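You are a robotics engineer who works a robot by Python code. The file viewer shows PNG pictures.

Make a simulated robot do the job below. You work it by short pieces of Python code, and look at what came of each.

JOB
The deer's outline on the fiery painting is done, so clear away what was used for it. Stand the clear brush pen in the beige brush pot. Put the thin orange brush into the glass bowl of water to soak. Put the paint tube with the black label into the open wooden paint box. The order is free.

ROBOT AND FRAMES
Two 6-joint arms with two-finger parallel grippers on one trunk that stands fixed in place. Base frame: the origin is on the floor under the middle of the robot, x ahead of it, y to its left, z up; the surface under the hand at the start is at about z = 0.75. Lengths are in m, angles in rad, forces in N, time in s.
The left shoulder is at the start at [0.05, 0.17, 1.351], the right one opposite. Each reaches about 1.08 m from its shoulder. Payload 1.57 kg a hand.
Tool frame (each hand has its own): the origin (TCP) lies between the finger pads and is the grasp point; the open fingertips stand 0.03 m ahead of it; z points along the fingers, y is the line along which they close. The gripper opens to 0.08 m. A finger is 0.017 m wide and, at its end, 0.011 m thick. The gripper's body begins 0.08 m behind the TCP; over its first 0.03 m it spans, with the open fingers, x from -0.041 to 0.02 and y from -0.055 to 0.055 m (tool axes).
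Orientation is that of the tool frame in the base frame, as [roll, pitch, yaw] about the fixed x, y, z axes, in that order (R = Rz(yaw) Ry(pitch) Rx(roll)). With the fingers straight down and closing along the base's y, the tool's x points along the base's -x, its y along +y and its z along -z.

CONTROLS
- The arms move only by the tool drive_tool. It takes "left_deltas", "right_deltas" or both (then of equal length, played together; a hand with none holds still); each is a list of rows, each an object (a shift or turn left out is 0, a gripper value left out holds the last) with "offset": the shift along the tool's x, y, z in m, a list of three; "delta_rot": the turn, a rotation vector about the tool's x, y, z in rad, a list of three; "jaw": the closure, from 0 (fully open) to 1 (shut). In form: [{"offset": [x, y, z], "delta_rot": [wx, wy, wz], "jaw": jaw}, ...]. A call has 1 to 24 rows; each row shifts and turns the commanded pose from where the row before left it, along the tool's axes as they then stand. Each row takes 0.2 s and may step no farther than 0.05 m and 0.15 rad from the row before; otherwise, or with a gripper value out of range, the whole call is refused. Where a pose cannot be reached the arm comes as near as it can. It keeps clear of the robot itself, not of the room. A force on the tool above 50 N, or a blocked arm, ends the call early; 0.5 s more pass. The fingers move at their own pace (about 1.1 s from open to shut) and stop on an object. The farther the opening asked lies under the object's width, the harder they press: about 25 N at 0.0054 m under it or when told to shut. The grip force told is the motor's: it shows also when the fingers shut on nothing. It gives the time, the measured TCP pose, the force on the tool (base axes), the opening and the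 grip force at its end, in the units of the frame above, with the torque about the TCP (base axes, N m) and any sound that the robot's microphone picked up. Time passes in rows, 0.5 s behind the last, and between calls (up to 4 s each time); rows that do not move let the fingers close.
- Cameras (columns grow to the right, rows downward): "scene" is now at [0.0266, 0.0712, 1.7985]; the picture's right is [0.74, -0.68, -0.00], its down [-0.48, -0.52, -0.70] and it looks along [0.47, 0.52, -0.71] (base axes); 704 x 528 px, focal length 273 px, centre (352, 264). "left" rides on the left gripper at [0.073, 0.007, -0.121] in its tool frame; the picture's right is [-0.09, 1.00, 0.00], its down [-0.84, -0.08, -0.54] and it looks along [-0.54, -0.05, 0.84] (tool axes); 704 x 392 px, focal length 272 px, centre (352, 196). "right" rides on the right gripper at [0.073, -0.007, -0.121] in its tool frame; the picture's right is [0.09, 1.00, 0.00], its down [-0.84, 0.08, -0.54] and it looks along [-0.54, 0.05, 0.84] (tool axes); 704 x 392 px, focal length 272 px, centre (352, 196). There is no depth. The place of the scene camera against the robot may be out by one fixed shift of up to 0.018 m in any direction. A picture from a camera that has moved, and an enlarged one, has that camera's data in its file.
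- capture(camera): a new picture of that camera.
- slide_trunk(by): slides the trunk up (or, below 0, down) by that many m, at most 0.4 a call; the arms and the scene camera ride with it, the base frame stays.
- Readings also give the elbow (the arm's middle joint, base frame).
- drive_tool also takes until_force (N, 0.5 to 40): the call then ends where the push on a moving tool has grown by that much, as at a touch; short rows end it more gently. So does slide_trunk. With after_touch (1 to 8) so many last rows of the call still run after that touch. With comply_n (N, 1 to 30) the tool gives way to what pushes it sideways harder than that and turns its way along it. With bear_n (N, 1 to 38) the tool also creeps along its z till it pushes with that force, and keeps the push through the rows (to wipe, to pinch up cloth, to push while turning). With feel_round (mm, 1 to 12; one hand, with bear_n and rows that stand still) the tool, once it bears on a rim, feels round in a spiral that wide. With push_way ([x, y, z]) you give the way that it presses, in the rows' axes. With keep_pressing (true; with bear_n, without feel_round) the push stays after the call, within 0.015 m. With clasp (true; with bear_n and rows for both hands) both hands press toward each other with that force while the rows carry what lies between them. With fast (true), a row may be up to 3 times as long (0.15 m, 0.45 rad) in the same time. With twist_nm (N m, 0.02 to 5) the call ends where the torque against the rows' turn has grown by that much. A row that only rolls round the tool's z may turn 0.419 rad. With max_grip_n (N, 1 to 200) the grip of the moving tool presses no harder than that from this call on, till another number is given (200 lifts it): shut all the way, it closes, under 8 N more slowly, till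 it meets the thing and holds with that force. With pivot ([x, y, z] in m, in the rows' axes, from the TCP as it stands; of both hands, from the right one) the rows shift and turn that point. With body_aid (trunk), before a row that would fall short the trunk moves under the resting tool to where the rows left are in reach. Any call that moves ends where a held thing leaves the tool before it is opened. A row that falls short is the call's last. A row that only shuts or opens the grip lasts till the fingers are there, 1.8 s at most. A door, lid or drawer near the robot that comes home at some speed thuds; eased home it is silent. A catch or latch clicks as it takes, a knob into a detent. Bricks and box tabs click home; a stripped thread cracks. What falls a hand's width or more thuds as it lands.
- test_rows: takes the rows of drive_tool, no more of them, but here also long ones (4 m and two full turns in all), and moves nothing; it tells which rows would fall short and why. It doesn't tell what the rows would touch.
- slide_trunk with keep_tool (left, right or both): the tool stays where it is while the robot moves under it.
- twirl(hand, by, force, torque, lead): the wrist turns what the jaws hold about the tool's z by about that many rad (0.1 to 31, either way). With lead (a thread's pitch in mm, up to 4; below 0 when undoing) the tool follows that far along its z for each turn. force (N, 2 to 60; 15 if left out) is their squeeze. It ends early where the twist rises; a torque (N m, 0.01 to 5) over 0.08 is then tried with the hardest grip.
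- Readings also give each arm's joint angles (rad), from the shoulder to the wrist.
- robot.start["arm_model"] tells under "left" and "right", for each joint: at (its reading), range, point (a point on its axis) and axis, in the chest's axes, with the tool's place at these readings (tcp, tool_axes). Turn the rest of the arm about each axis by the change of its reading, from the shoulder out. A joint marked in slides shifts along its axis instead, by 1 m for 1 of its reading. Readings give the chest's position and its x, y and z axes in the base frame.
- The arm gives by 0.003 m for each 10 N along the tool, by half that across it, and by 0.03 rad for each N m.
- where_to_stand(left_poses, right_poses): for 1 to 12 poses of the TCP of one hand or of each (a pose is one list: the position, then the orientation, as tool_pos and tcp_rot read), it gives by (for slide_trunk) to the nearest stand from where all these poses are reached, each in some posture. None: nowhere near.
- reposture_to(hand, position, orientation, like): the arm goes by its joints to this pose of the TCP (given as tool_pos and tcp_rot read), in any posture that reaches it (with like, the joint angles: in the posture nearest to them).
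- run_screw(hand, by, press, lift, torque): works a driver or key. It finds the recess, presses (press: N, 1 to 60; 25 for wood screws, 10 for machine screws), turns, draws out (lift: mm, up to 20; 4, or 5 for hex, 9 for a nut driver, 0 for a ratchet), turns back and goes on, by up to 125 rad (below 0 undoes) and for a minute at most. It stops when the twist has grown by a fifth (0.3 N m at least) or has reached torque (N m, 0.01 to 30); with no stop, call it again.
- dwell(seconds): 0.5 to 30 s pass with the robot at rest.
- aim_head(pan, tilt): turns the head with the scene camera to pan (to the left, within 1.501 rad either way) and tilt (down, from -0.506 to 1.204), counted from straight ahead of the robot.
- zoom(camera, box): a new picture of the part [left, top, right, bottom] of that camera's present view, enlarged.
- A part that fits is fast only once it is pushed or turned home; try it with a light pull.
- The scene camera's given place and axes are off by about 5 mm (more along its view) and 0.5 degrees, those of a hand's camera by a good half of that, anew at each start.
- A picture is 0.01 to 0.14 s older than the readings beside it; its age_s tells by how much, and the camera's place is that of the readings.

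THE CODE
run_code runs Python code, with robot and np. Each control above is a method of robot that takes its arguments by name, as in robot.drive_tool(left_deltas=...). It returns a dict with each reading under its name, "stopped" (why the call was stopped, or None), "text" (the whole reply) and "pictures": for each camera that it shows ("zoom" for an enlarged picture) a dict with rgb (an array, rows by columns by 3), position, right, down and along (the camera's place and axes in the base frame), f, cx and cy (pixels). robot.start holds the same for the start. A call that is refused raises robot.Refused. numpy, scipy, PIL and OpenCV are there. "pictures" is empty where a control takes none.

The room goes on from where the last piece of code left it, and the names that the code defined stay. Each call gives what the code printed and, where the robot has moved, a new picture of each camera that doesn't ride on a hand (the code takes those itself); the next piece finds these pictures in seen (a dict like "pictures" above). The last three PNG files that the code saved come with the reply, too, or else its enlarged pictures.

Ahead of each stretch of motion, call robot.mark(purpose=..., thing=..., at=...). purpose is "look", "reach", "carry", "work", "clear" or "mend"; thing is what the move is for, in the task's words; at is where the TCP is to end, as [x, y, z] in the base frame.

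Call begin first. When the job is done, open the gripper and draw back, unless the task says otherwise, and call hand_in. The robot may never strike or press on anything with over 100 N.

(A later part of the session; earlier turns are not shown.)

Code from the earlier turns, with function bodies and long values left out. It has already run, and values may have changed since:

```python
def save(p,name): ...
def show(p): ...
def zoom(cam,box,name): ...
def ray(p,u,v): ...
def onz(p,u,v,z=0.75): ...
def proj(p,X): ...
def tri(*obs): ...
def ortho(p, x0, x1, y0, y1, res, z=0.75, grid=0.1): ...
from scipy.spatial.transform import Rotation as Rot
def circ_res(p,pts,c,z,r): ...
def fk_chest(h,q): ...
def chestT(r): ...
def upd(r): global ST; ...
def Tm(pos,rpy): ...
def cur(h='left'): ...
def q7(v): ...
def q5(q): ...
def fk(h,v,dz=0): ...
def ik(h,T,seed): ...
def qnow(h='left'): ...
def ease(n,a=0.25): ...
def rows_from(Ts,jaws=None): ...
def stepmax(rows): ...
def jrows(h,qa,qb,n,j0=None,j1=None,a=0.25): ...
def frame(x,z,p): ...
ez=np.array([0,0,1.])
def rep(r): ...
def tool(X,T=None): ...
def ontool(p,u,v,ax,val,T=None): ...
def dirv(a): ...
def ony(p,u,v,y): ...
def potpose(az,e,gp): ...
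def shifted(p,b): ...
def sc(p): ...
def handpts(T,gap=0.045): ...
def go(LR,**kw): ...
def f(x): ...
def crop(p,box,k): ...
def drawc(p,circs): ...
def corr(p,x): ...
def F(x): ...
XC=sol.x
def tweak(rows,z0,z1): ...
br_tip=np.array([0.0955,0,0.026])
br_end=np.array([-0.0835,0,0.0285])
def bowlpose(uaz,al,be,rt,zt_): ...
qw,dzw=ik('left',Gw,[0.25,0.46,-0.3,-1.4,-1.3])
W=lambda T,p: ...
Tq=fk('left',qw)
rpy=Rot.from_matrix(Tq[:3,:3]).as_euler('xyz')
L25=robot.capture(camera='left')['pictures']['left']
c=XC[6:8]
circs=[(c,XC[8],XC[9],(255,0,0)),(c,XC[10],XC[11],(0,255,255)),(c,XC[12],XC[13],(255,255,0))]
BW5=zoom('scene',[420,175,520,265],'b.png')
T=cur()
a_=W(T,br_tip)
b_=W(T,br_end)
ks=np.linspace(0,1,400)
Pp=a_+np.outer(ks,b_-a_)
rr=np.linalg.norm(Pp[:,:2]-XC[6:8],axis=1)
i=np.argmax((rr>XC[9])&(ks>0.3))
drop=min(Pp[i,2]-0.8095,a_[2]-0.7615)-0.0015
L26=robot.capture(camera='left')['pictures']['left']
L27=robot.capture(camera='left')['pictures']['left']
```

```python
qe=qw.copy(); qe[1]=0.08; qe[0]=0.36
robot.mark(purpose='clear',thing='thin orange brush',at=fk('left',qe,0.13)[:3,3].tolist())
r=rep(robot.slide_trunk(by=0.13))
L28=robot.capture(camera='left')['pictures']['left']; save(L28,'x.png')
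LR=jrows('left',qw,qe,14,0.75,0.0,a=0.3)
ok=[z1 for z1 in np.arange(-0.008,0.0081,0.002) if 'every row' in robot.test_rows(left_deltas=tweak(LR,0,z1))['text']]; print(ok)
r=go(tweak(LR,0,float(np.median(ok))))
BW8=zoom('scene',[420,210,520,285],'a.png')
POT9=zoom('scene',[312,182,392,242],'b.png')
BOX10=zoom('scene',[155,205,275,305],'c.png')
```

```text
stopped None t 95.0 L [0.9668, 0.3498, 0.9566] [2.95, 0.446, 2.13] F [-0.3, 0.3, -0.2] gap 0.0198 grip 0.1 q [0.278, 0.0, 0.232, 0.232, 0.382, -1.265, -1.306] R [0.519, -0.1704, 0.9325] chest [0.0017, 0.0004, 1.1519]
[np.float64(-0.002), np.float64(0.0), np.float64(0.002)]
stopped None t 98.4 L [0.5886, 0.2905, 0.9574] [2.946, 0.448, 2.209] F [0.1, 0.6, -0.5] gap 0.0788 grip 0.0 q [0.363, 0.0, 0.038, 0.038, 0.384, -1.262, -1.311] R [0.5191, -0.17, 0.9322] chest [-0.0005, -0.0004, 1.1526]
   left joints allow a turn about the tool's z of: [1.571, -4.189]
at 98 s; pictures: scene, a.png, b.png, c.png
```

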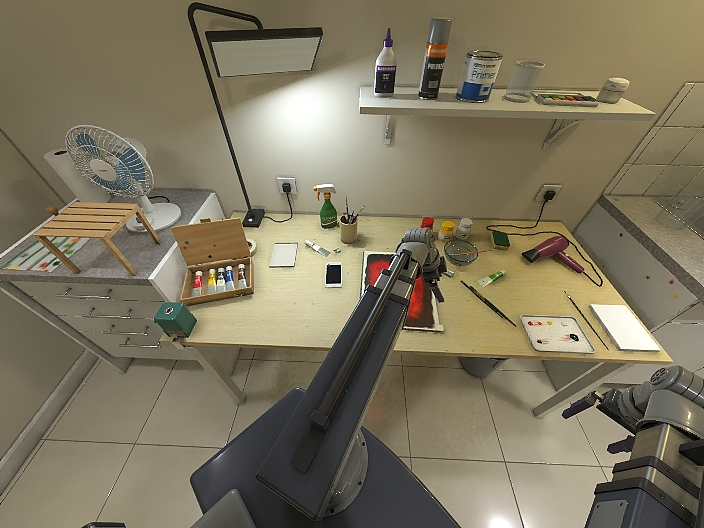

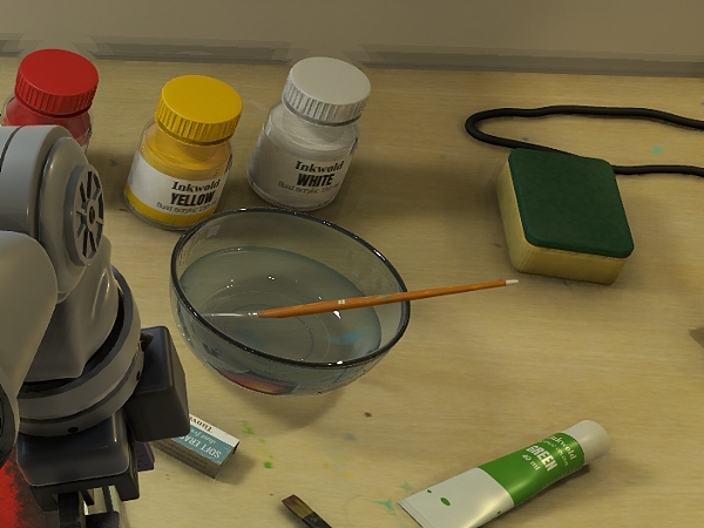

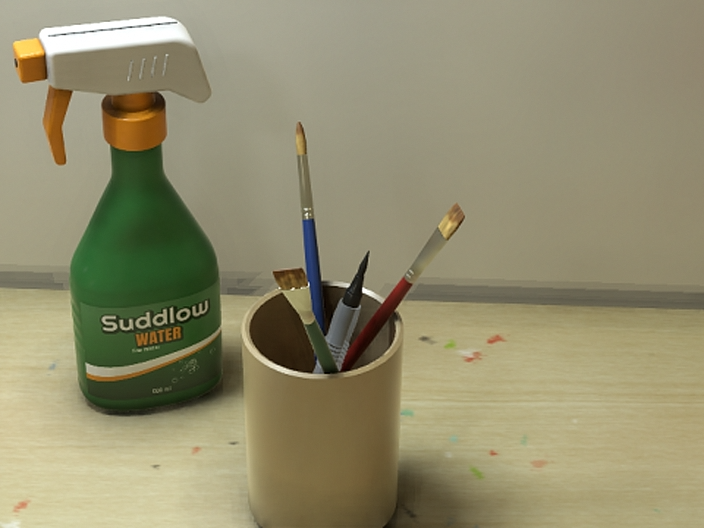

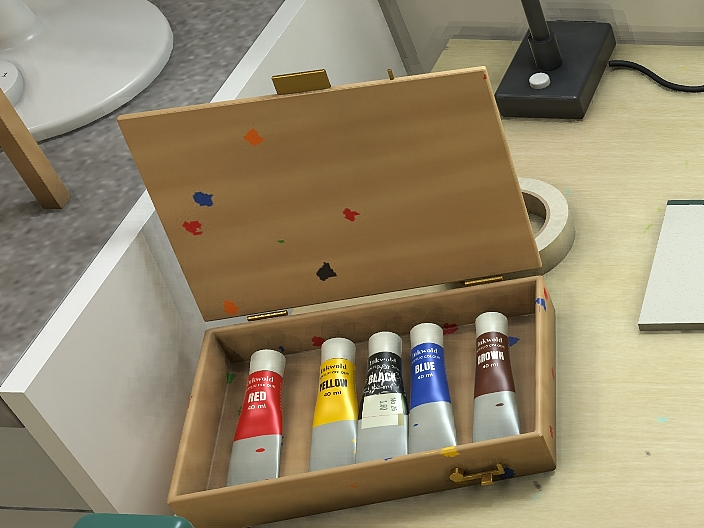

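```python
Bs=np.array([0.002,0.003,0.005])
fer,e1=tri((corr(L27,XC),335.5,50),(shifted(BW8,Bs),259,314)); end,e2=tri((corr(L27,XC),359,259),(shifted(BW8,Bs),518,282))
uu=(fer-end)/np.linalg.norm(fer-end); print(fer,e1,end,e2,'tip',fer+0.039*uu,'bristle root',fer+0.028*uu,'water',XC[10])
print(proj(shifted(BW8,Bs),fer+0.039*uu))
```

```text
[0.94149434 0.3922399  0.78032859] [0.0015, 0.0015] [1.01095033 0.28303659 0.83808488] [0.001, 0.001] tip [0.92238106 0.42229107 0.7644349 ] bristle root [0.92777198 0.41381509 0.76891773] water 0.7770468507957878
[195.59677893 321.18773342]
at 98 s; pictures: none, as the robot has not moved
```

Request:
hand_in()

```text
Handed in.
```

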